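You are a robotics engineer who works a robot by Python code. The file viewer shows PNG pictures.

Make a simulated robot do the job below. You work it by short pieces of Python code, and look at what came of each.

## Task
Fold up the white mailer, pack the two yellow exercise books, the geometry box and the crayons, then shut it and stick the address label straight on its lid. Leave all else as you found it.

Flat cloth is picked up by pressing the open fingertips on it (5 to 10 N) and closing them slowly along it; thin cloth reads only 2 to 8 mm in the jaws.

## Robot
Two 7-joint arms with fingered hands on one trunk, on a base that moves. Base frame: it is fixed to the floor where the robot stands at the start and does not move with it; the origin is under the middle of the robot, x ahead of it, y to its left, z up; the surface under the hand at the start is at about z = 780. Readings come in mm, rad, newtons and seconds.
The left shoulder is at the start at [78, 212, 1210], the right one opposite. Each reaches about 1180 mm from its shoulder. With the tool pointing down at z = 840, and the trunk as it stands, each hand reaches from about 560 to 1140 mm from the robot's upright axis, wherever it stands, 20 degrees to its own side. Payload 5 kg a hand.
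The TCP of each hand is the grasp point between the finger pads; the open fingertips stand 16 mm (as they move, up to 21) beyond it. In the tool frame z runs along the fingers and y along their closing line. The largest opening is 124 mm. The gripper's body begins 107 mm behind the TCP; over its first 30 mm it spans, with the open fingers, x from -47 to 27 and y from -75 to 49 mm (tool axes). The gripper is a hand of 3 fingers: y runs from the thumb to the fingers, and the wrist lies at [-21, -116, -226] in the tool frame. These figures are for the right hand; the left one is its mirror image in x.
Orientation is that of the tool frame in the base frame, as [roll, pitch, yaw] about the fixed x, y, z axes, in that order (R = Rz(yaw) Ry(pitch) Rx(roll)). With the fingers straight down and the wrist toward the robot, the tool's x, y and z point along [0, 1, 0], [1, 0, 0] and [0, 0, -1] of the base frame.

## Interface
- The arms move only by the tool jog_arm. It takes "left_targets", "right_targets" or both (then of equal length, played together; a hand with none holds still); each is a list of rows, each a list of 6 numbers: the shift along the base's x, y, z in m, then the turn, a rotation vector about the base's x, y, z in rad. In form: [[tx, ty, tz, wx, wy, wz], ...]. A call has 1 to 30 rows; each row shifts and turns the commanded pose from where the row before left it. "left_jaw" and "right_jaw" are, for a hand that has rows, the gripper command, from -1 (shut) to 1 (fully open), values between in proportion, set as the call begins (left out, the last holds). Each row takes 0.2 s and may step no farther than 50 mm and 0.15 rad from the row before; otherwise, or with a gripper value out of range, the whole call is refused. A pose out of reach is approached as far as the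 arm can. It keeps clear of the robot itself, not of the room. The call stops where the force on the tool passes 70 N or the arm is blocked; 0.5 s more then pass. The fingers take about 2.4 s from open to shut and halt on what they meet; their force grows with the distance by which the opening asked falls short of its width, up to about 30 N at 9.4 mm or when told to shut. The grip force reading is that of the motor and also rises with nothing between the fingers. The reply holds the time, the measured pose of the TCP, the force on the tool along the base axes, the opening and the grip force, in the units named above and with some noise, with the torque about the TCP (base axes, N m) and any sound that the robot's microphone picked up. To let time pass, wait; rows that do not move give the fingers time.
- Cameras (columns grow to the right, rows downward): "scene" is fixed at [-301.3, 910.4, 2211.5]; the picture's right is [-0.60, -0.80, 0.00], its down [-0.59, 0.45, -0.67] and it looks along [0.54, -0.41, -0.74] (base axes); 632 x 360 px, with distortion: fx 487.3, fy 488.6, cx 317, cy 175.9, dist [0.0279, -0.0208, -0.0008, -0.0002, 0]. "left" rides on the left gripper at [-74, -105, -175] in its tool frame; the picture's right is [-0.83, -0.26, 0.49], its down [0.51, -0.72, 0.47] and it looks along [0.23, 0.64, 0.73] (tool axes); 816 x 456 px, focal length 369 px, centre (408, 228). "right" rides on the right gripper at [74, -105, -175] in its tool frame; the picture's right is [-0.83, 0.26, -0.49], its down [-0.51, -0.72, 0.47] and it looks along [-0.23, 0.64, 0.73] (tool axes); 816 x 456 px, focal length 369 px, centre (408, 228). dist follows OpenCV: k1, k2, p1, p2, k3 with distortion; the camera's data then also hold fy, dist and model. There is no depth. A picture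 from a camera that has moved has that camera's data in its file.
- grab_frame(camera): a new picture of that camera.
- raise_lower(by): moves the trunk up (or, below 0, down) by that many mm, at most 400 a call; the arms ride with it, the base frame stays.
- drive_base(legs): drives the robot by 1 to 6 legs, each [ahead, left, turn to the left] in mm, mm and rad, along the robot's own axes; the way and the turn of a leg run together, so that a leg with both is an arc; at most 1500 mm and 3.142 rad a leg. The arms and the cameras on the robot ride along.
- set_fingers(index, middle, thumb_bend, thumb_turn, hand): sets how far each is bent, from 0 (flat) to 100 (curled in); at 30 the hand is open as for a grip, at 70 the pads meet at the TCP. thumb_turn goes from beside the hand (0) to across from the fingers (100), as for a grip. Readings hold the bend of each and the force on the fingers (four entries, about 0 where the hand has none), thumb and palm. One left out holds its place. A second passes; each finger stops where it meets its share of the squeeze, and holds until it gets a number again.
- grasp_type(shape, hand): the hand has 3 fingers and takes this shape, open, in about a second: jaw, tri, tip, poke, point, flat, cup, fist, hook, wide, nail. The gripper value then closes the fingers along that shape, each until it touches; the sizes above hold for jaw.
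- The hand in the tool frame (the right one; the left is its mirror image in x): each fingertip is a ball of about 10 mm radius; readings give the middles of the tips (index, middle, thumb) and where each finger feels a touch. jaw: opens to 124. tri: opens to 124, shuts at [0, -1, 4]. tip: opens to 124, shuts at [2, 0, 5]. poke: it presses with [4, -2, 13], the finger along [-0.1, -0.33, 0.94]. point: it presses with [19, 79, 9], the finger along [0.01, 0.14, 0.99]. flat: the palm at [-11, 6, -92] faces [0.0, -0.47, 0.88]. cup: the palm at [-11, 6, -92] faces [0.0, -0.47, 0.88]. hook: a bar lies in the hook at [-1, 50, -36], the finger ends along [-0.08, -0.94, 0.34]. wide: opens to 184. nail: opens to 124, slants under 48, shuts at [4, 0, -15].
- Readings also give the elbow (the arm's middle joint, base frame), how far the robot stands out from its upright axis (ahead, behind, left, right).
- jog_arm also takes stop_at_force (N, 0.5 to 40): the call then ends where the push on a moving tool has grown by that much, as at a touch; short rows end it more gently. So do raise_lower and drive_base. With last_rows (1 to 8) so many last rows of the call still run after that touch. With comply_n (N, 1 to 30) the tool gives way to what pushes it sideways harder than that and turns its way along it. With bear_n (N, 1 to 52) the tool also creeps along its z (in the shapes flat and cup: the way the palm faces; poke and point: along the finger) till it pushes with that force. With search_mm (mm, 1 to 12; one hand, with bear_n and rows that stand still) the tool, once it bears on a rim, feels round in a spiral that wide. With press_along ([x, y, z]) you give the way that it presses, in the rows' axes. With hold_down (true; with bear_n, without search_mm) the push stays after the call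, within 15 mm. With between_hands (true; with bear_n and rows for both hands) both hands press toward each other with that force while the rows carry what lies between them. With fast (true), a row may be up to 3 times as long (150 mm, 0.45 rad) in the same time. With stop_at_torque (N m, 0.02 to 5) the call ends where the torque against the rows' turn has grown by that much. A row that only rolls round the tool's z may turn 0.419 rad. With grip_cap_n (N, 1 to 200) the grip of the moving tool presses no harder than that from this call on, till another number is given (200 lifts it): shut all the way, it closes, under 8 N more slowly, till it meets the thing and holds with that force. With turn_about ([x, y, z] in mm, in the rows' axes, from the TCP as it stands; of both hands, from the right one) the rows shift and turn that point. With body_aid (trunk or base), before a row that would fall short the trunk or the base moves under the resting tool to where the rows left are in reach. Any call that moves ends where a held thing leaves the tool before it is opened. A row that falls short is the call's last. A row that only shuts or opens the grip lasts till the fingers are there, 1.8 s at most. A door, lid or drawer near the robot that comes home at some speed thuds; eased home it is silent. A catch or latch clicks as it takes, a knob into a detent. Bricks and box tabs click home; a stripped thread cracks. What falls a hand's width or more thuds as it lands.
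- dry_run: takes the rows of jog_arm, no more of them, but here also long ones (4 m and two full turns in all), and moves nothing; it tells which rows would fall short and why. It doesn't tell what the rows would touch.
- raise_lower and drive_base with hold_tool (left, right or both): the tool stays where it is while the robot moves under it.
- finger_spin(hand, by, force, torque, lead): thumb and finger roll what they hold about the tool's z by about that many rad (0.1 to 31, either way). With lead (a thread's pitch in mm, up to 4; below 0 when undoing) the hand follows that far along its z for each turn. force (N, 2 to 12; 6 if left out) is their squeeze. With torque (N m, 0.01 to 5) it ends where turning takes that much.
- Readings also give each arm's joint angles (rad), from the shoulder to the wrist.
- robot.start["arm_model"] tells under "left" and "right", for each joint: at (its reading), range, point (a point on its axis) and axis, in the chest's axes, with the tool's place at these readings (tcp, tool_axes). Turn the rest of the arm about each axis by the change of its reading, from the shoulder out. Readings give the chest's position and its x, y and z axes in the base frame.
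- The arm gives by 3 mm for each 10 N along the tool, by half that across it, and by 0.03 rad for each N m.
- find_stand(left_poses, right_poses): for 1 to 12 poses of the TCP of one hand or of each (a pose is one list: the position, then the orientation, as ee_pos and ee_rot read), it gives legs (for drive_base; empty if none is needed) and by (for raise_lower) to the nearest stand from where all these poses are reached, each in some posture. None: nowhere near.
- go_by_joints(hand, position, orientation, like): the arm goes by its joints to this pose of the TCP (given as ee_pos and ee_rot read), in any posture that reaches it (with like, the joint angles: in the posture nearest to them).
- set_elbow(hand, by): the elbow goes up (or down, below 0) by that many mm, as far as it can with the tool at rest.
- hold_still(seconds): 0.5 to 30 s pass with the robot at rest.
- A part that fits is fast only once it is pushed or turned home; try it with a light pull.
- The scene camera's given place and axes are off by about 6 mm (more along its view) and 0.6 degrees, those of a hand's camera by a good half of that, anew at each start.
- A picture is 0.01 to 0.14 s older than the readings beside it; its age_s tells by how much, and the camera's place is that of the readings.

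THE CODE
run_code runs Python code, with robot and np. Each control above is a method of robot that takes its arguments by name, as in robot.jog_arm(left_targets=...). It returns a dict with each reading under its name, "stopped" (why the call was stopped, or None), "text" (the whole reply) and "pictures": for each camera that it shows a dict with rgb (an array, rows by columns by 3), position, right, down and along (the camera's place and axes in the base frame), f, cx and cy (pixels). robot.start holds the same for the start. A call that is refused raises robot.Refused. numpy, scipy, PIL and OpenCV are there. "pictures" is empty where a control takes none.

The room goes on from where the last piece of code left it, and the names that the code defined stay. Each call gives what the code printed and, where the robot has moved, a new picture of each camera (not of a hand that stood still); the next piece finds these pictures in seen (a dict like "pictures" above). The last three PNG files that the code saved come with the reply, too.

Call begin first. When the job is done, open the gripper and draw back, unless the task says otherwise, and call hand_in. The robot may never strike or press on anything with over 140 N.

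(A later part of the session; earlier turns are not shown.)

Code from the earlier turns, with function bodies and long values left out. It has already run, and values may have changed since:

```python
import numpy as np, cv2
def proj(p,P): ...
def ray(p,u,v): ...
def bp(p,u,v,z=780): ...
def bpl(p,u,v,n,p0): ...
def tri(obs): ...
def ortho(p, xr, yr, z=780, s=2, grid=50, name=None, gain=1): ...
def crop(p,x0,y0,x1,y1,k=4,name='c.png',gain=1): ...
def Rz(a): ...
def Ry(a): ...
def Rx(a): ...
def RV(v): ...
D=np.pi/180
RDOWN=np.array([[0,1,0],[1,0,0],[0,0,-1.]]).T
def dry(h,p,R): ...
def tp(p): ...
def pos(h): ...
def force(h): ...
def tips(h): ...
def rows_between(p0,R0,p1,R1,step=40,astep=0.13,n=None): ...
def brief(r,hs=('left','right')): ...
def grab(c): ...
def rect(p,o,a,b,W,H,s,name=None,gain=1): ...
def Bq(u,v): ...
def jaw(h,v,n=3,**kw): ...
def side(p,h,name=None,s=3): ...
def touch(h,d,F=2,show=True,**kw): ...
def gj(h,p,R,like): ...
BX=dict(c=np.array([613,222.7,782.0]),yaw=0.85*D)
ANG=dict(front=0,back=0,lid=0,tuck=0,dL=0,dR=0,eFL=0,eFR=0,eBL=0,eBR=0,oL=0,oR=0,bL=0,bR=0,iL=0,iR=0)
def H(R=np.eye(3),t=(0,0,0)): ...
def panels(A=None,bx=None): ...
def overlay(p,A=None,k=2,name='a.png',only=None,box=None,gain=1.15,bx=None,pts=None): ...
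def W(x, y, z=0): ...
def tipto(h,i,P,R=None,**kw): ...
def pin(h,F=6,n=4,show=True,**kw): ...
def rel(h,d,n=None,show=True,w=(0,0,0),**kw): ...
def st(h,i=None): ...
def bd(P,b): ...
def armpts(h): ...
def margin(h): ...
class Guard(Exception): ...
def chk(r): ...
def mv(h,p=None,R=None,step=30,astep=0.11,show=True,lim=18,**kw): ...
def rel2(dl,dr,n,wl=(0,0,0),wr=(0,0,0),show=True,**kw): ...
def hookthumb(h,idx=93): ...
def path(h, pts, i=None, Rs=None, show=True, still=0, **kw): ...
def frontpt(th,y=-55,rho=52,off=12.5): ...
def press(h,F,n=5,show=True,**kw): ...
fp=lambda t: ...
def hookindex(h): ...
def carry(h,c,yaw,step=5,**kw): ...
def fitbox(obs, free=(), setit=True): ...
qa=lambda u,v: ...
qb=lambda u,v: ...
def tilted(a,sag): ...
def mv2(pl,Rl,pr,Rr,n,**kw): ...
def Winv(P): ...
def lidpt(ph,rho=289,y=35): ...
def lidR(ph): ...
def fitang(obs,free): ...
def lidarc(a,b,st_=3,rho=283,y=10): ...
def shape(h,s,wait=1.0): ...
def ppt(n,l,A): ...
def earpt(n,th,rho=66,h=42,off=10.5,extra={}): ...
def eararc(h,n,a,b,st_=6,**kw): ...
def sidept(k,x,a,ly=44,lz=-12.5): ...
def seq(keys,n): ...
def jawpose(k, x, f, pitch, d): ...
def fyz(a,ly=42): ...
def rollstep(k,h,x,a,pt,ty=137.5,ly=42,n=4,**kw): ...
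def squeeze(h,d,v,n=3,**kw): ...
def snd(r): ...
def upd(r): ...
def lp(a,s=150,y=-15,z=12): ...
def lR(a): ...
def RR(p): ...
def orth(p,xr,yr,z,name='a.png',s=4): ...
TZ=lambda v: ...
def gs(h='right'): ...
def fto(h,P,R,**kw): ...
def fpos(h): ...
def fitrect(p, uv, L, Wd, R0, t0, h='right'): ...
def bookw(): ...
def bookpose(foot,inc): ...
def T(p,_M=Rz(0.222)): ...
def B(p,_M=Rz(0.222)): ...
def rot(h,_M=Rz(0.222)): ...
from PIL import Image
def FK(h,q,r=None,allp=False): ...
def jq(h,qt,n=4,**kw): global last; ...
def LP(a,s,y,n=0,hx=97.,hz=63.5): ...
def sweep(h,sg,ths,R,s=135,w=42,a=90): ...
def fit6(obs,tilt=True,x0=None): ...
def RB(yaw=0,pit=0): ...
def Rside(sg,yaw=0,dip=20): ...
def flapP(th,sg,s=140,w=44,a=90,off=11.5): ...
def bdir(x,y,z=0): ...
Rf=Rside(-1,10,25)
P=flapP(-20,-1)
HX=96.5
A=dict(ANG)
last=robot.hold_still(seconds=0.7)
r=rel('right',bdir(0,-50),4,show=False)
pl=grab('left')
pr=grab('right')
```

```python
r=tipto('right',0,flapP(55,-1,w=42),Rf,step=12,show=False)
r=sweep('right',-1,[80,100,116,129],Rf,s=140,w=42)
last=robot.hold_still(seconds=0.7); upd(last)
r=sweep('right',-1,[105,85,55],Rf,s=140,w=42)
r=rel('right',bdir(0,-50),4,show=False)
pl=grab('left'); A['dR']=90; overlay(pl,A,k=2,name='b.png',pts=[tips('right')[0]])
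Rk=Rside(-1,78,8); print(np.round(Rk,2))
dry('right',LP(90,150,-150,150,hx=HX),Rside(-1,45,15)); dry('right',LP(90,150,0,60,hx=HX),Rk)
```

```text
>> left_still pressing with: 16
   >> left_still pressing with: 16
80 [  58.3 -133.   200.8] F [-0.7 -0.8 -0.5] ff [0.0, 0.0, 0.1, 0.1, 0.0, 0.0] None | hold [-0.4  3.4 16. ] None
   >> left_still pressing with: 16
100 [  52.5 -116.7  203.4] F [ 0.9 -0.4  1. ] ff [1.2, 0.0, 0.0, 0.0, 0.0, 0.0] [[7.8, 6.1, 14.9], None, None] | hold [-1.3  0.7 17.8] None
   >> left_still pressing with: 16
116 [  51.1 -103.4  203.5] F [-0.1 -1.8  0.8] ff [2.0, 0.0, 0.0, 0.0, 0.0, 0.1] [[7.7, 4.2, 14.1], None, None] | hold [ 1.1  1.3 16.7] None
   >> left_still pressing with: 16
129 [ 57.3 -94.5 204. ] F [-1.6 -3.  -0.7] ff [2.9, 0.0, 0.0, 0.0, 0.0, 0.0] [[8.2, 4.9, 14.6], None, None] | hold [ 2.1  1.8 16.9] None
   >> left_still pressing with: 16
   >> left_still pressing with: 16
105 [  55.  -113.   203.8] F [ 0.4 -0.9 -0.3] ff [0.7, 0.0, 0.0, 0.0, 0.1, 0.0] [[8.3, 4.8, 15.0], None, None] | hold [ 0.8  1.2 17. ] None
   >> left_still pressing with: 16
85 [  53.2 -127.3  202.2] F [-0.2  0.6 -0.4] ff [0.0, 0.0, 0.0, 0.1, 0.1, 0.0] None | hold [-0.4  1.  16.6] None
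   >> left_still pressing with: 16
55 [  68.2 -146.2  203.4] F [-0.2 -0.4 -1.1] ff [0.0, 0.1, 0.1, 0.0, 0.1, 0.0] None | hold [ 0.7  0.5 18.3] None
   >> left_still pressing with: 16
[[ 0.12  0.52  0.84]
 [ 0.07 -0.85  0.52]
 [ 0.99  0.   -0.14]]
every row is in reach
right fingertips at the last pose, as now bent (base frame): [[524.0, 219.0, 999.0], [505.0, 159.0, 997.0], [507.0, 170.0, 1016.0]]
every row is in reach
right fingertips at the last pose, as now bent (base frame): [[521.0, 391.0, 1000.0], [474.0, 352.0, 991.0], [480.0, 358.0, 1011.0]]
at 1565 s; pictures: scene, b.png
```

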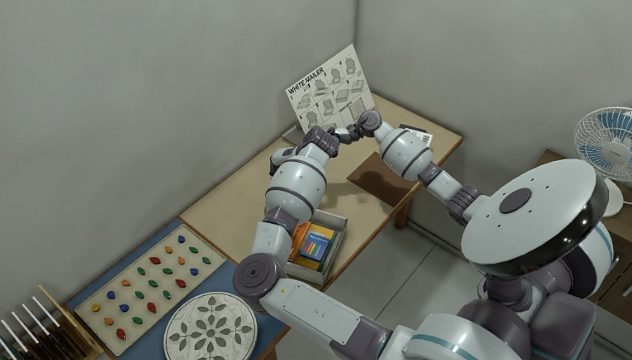

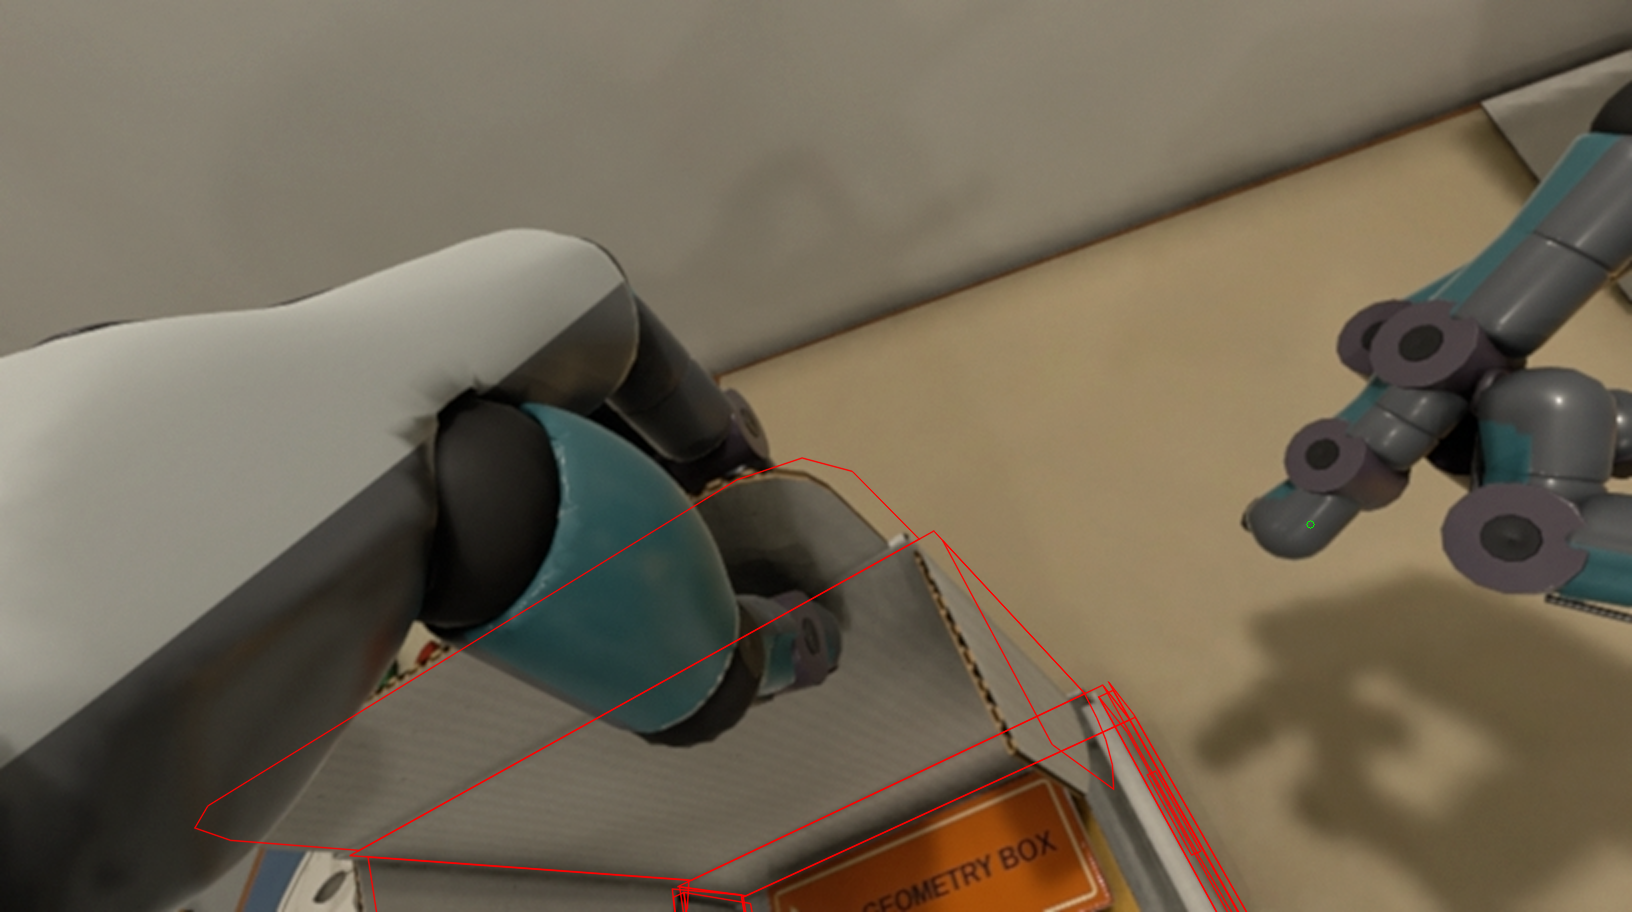

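```python
ANG['dR']=92
r=press('left',1,n=5,show=False)
r=jaw('left',0.0,5)
r=rel('left',bdir(12,0,0),2,show=False)
r=rel('left',bdir(8,0,100),6,show=False)
shape('left','poke')
Rl=RB(-25,5)
r=tipto('left',0,LP(90,285,0,-55,hx=HX),Rl,step=20); print(r['left_joint angles'])
r=tipto('right',0,LP(90,150,-170,150,hx=HX),Rside(-1,45,15),step=20,astep=0.08); print(r['right_joint angles'])
r=tipto('right',0,LP(90,150,0,110,hx=HX),Rk,step=20,astep=0.08); print(r['right_joint angles'])
pl=grab('left'); pr=grab('right'); A=dict(ANG); A['lid']=-3; overlay(pl,A,k=2,name='b.png'); overlay(pr,A,k=2,name='a.png')
```

```text
poke [[-4.1, 1.4, 4.0], [12.3, -3.3, -55.7], [-8.8, -3.8, -50.1]] [71.0, 93.0, 100.0, 100.0] 0.0
t=1576.4 stopped=None
 left: p=[ 699.   308.5 1134.3] rv=[ 0.4  5.2 -5.4] F=[-0.3 -0.9  0.5] w=0.0 gf=0.1 ff=[0.0, 0.0, 0.1, 0.1, 0.1, 0.1] elb=[ 375.  701. 1254.]
   margin 367 wallB
[1.761, 0.339, -1.218, 1.471, 0.932, -1.529, 0.932]
t=1579.7 stopped=None
 right: p=[557.9  69.6 994.3] rv=[ 73.6 -16.9 -21.9] F=[ 0.5  0.6 -0.5] w=0.0 gf=0.0 ff=[0.0, 0.0, 0.0, 0.0, 0.0, 0.0] elb=[-63. -91. 896.]
   margin 199 cabinet
[0.307, 0.515, 0.155, 1.969, 1.173, -0.702, 0.833]
t=1584.9 stopped=None
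 right: p=[537.9 248.4 993.3] rv=[ 74.3 -41.4 -47.7] F=[-1.  -0.7  0.9] w=0.0 gf=0.1 ff=[0.0, 0.1, 0.0, 0.0, 0.0, 0.1] elb=[-78.  22. 848.]
   margin 203 table
[0.293, 0.293, -0.391, 2.189, -0.654, -0.827, 2.306]
at 1585 s; pictures: scene, right, left, b.png, a.png
```

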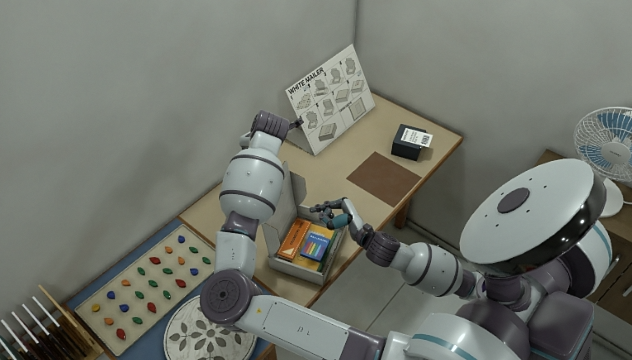

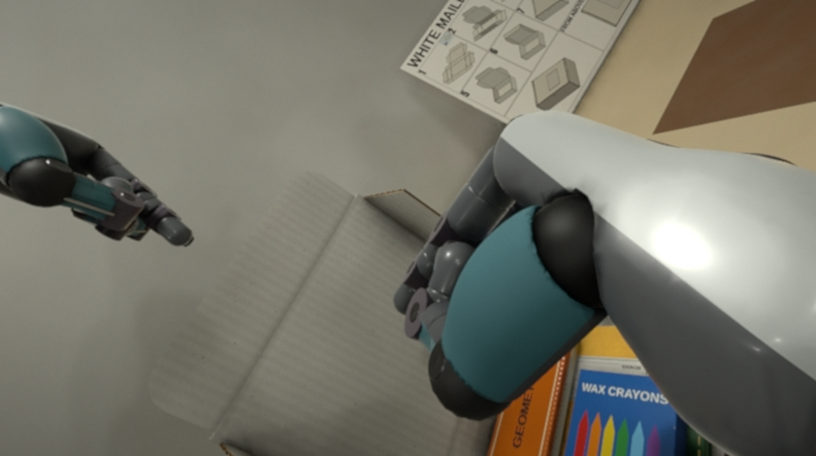

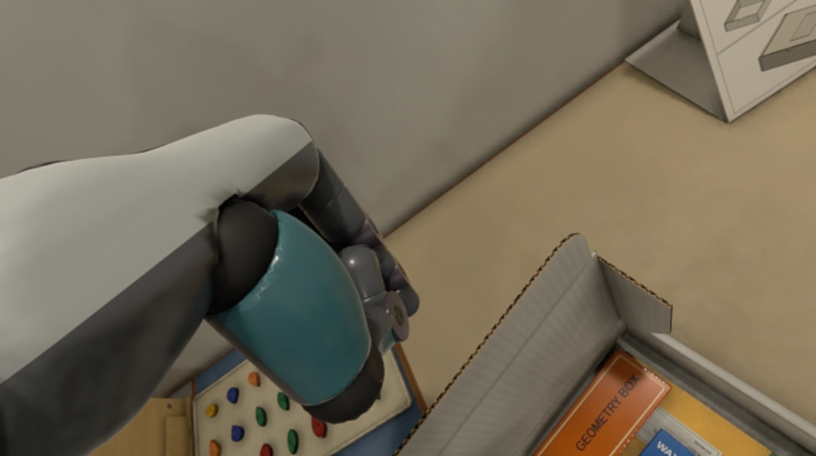

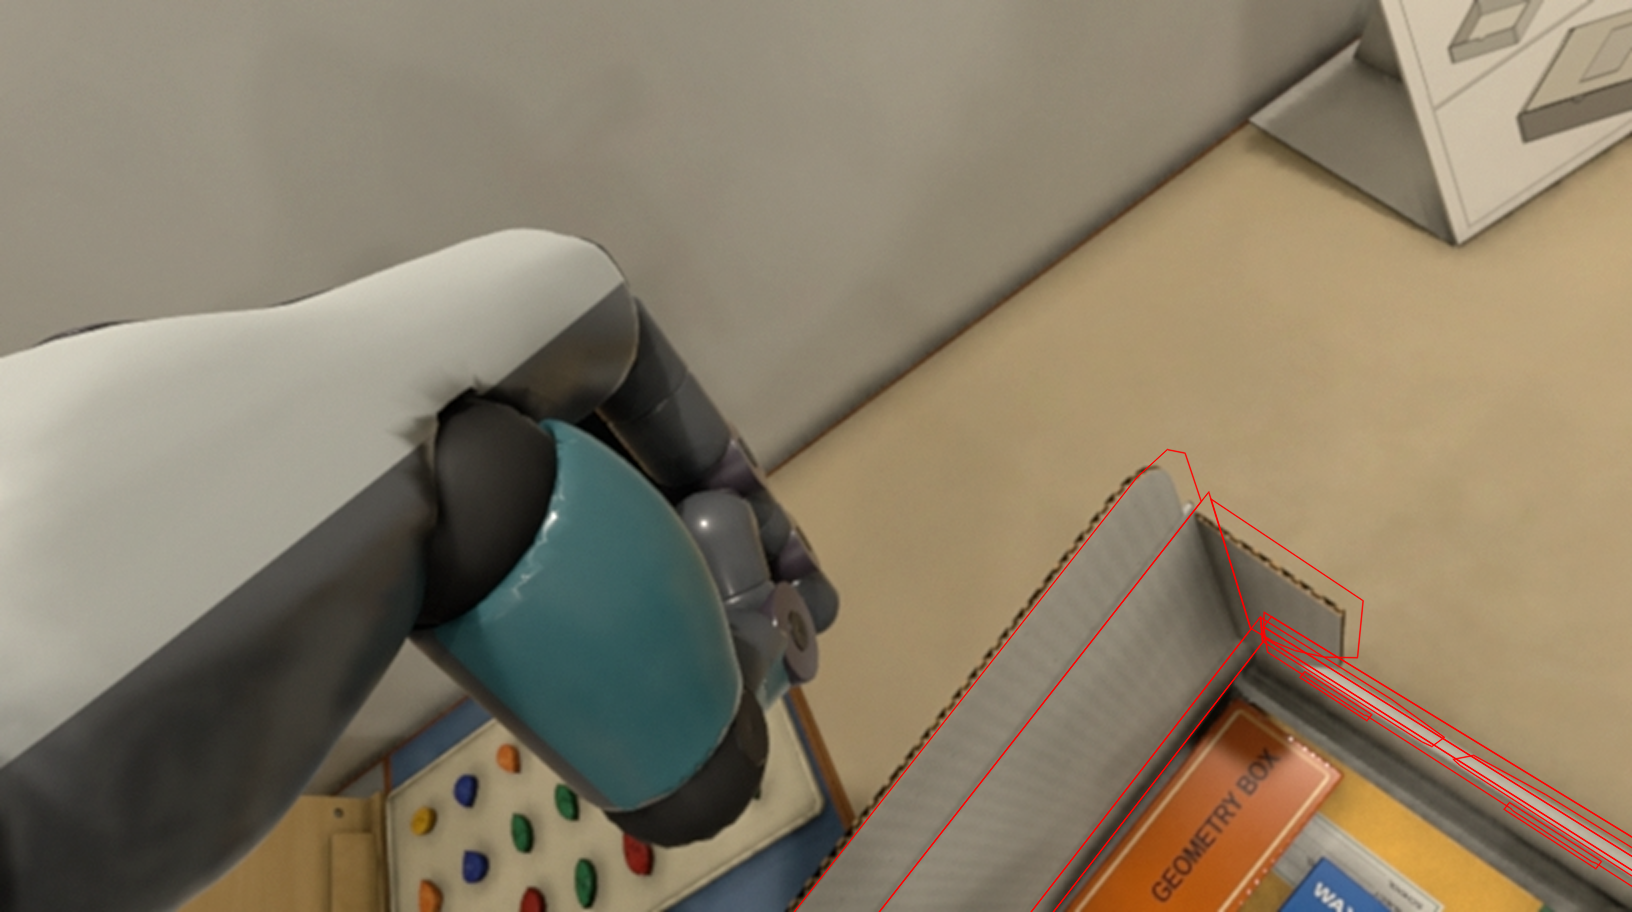

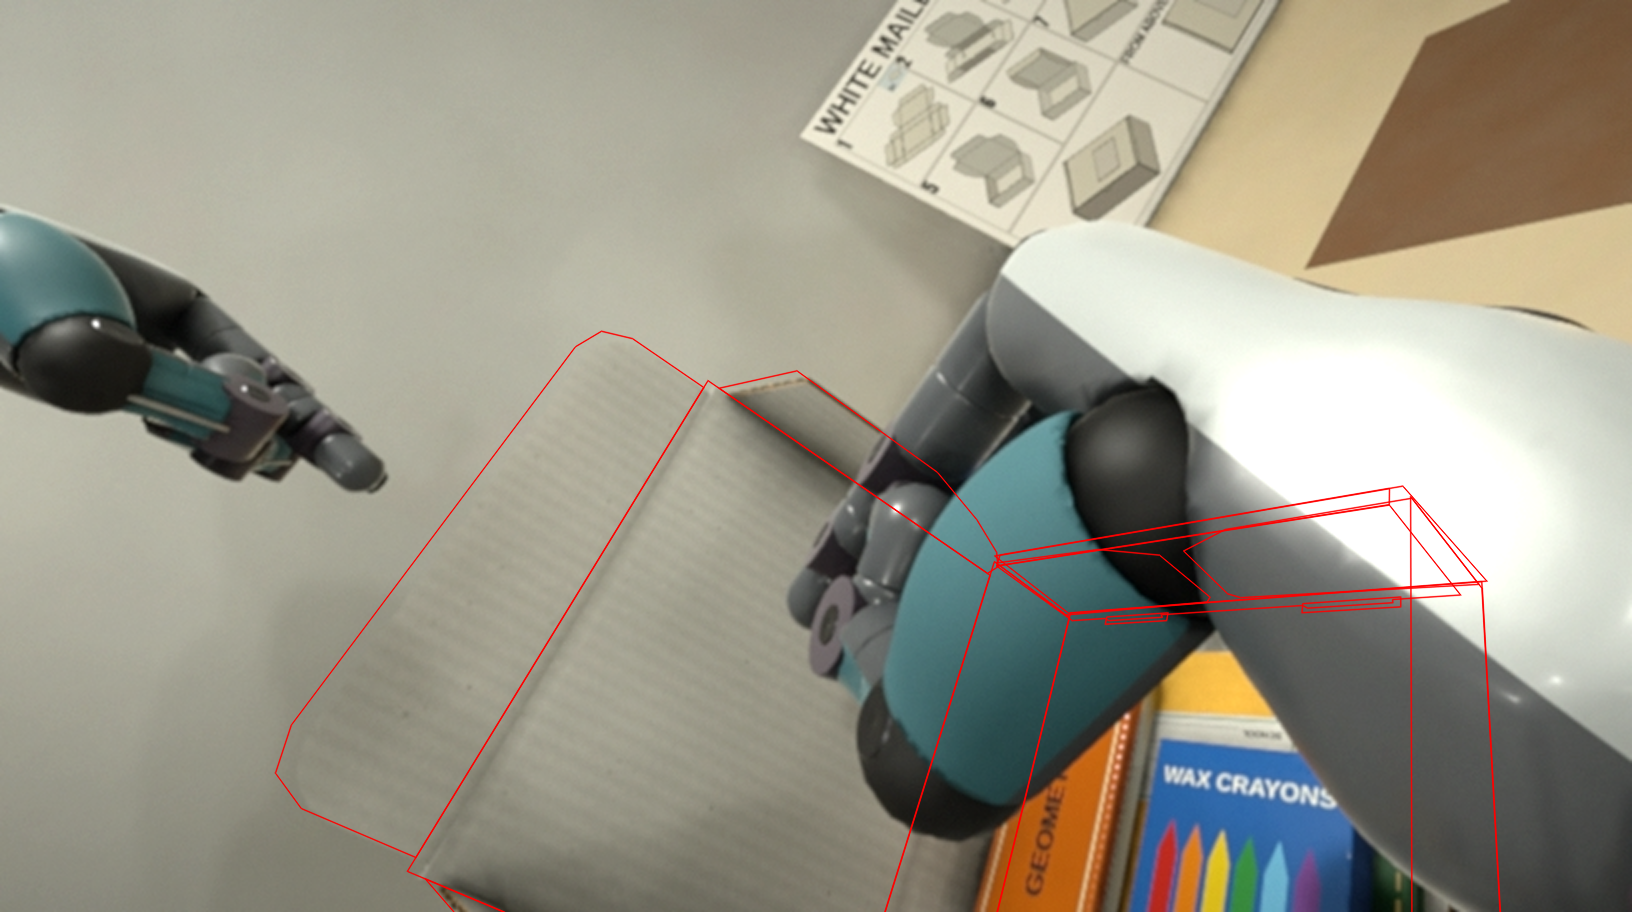

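```python
def tuckP(th,a=90,r=46,y=0,off=11.5):
    t=th*D
    return LP(a,187.5+r*np.cos(t)+off*np.sin(t),y,r*np.sin(t)-off*np.cos(t),hx=HX)
r=tipto('right',0,LP(90,157,0,12,hx=HX),Rk,step=15,stop_at_force=3)
r=tipto('left',0,LP(90,232,0,-50,hx=HX),Rl,step=12,stop_at_force=3)
def tsweep(ths,a=90,r_=45):
    for th in ths:
        r=tipto('left',0,tuckP(th,a,r_),Rl,step=4,show=False)
        print(th,np.round(Winv(tips('left')[0]),1),'F',np.round(force('left'),1),'ff',r['left_finger forces'][0],r.get('left_touch'),'| back',np.round(force('right'),1),r['right_finger forces'][0],r['stopped'])
        if r['stopped']: break
    return r
r=tsweep([0,15,30,45,60])
pr=grab('right'); A=dict(ANG); A['lid']=2; A['tuck']=60; overlay(pr,A,k=2,name='a.png')
```

```text
t=1589.6 stopped=None
 right: p=[632.4 277.7 998.1] rv=[ 74.3 -41.4 -47.8] F=[-0.8 -0.6 -0.3] w=0.0 gf=0.1 ff=[0.1, 0.1, 0.0, 0.1, 0.0, 0.0] elb=[ 16.  57. 851.]
   margin 151 table
t=1592.1 stopped=None
 left: p=[ 691.3  306.5 1084.5] rv=[ 0.2  5.2 -5.4] F=[-0.7 -0.4  0.9] w=0.0 gf=0.2 ff=[0.0, 0.1, 0.0, 0.1, 0.1, 0.0] elb=[ 372.  704. 1226.]
   margin 374 wallB
0 [108.    0.4 294.6] F [ 0.1 -0.  -0.8] ff 0.5 [[-7.5, -7.0, 4.7], None, None] | back [ 0.5 -0.6  0.4] 0.3 None
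15 [ 98.3  -0.4 298.1] F [ 2.6  1.1 -0.6] ff 3.0 [[-7.6, -4.1, 5.9], None, None] | back [-3.5 -2.   1.2] 4.4 None
30 [ 86.3   0.3 296.8] F [ 4.3  1.  -1.4] ff 3.2 [[-7.9, -4.1, 7.1], None, None] | back [-4.5 -0.9 -0.3] 4.3 None
45 [6.92e+01 2.00e-01 2.91e+02] F [5.1 1.9 1.1] ff 5.0 [[-6.9, -3.2, 8.0], None, None] | back [-6.3 -1.7 -3.5] 6.7 None
60 [ 63.7  -1.5 285. ] F [5.3 0.5 1.3] ff 5.0 [[-6.8, -3.5, 8.5], None, None] | back [-4.4 -1.5 -3.5] 6.3 None
at 1599 s; pictures: scene, right, left, a.png
```

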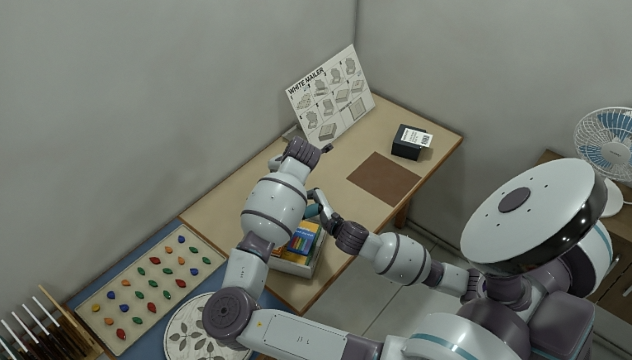

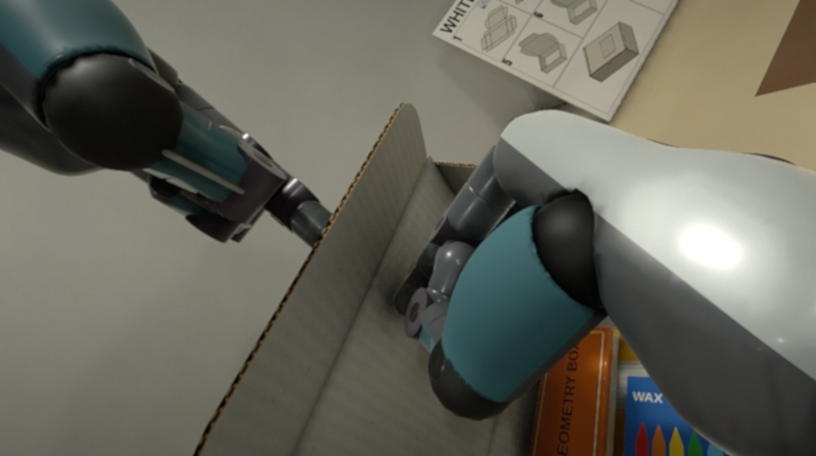

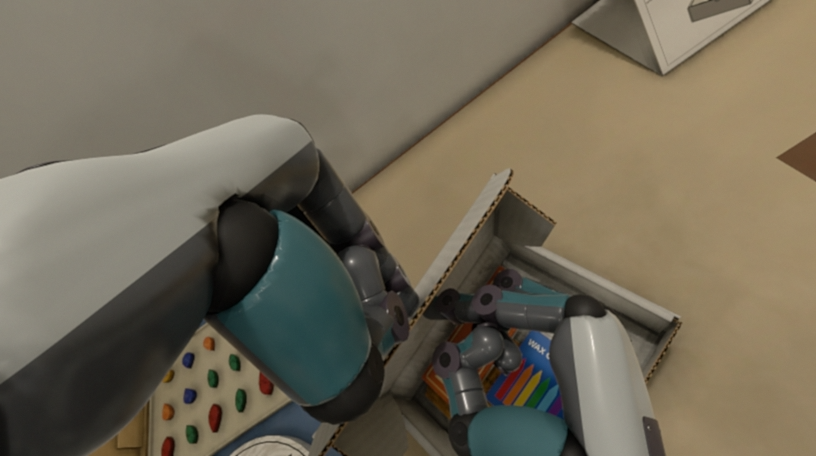

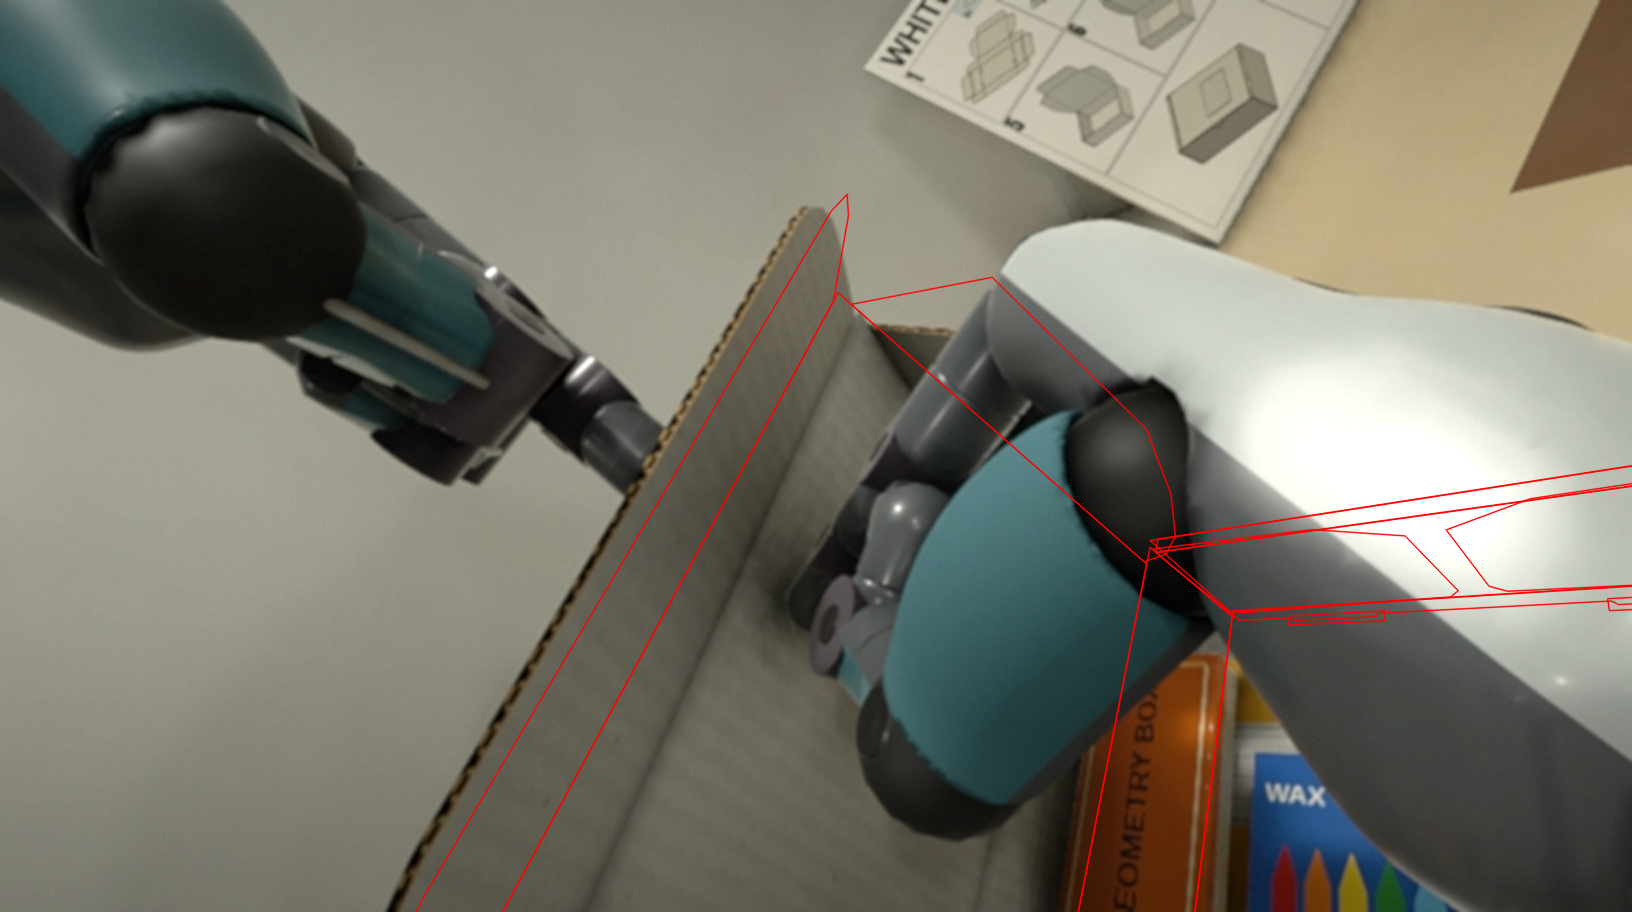

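```python
pl=grab('left'); ps=grab('scene'); A['tuck']=52
overlay(pl,A,k=2,name='a.png'); overlay(ps,A,k=5,name='b.png',box=(200,130,400,330))
```

```text
at 1599 s; pictures: a.png, b.png
```

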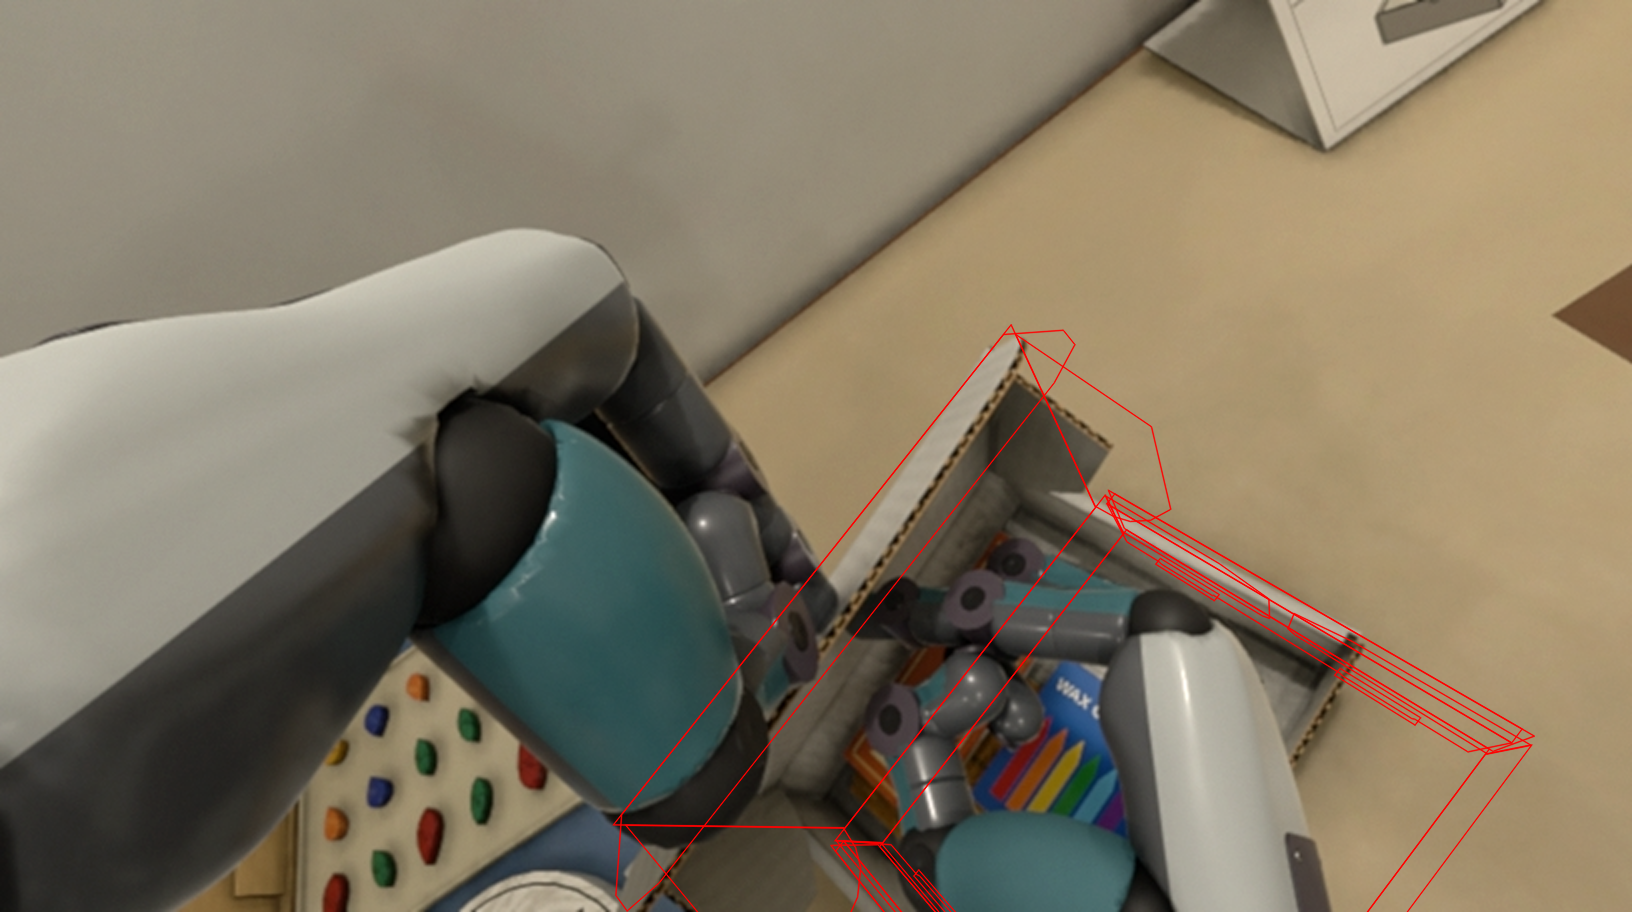

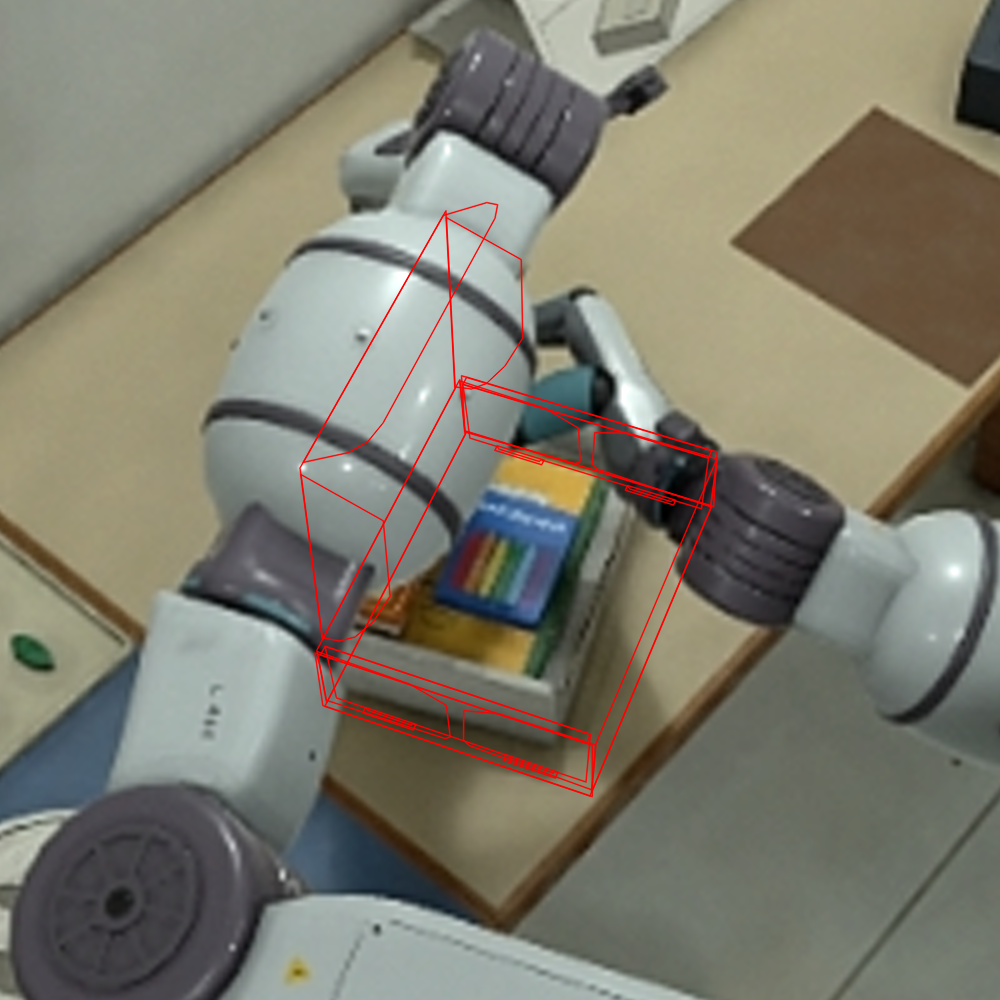

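```python
r=rel('left',bdir(45,0,25),6,show=False)
r=rel('left',bdir(50,0,40),5,show=False)
r=rel('right',bdir(-30,0,0),4,show=False)
r=mv('left',np.array([660,440,1130.]),RB(-45,0),step=25,show=False)
r=mv('left',np.array([500,560,1010.]),Rz(-30*D)@Ry(-10*D)@RDOWN,step=25,show=False); print(r['left_joint angles'])
pl=grab('left'); pr=grab('right')
Image.fromarray(pl['rgb']).resize((1632,912),Image.LANCZOS).save('a.png')
```

```text
[1.3, 1.182, -1.114, 2.204, 0.906, -0.878, 0.583]
at 1608 s; pictures: scene, right, left, a.png
```

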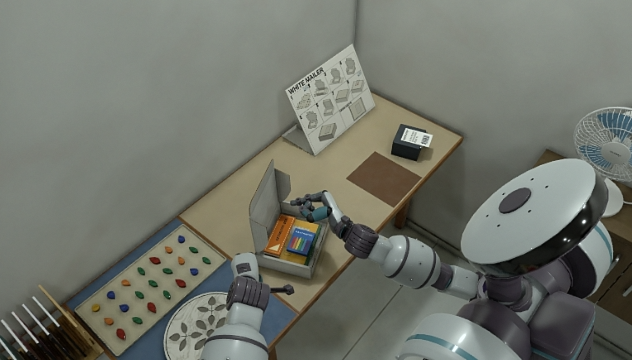

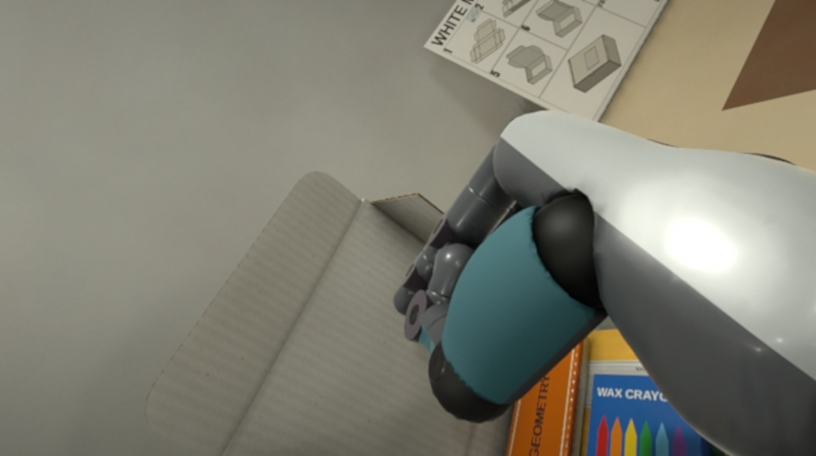

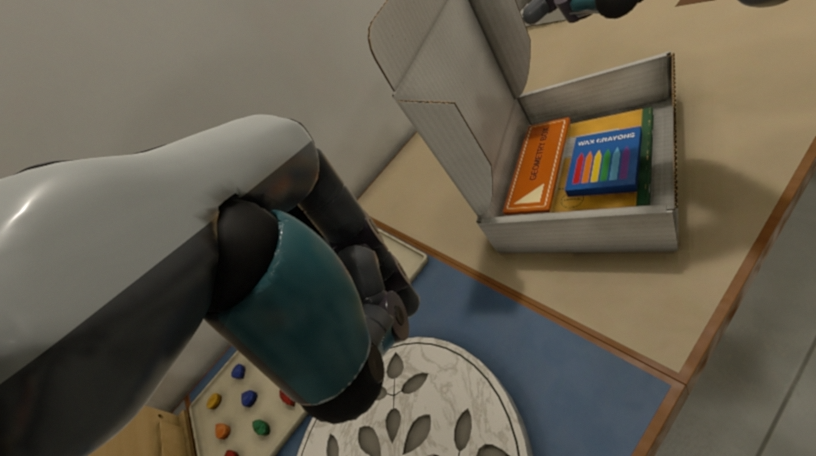

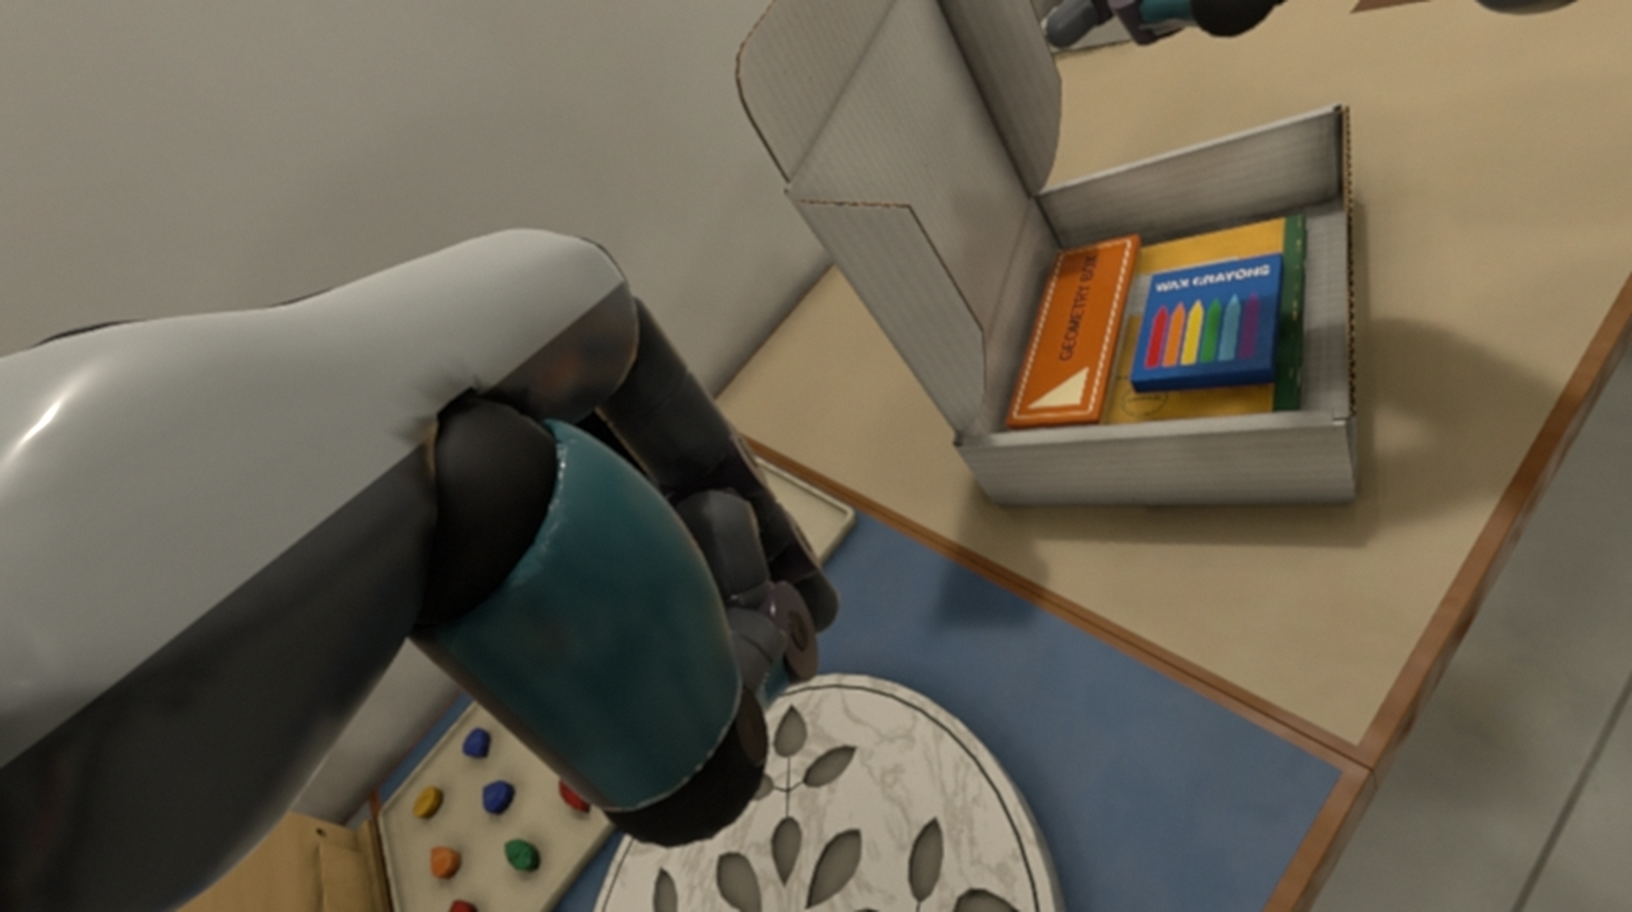

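```python
obs=[(pl,(1354/2,421/2),(-96,126,64)),(pl,(1348/2,104/2),(-96,-126,64)),(pl,(956/2,446/2),(96,126,64)),(pl,(1040/2,190/2),(96,-126,64)),(pl,(1354/2,498/2),(-97,126,-2)),(pl,(996/2,503/2),(97,126,-2))]
x=fit6(obs); x=fit6(obs,False)
BX['c']=np.array([x[0]-3,x[1]-2.5,782.]); BX['yaw']=x[2]
A=dict(ANG); A['lid']=2; A['tuck']=5
overlay(pl,A,k=2,name='a.png'); overlay(pr,A,k=2,name='b.png')
```

```text
c [612.4 270.9] yaw 24.5 tilt [ 0.9 -1.4] dz 1.3 res 3.1
c [612.4 268.8] yaw 24.1 tilt [0. 0.] dz 0.0 res 4.6
at 1608 s; pictures: a.png, b.png
```

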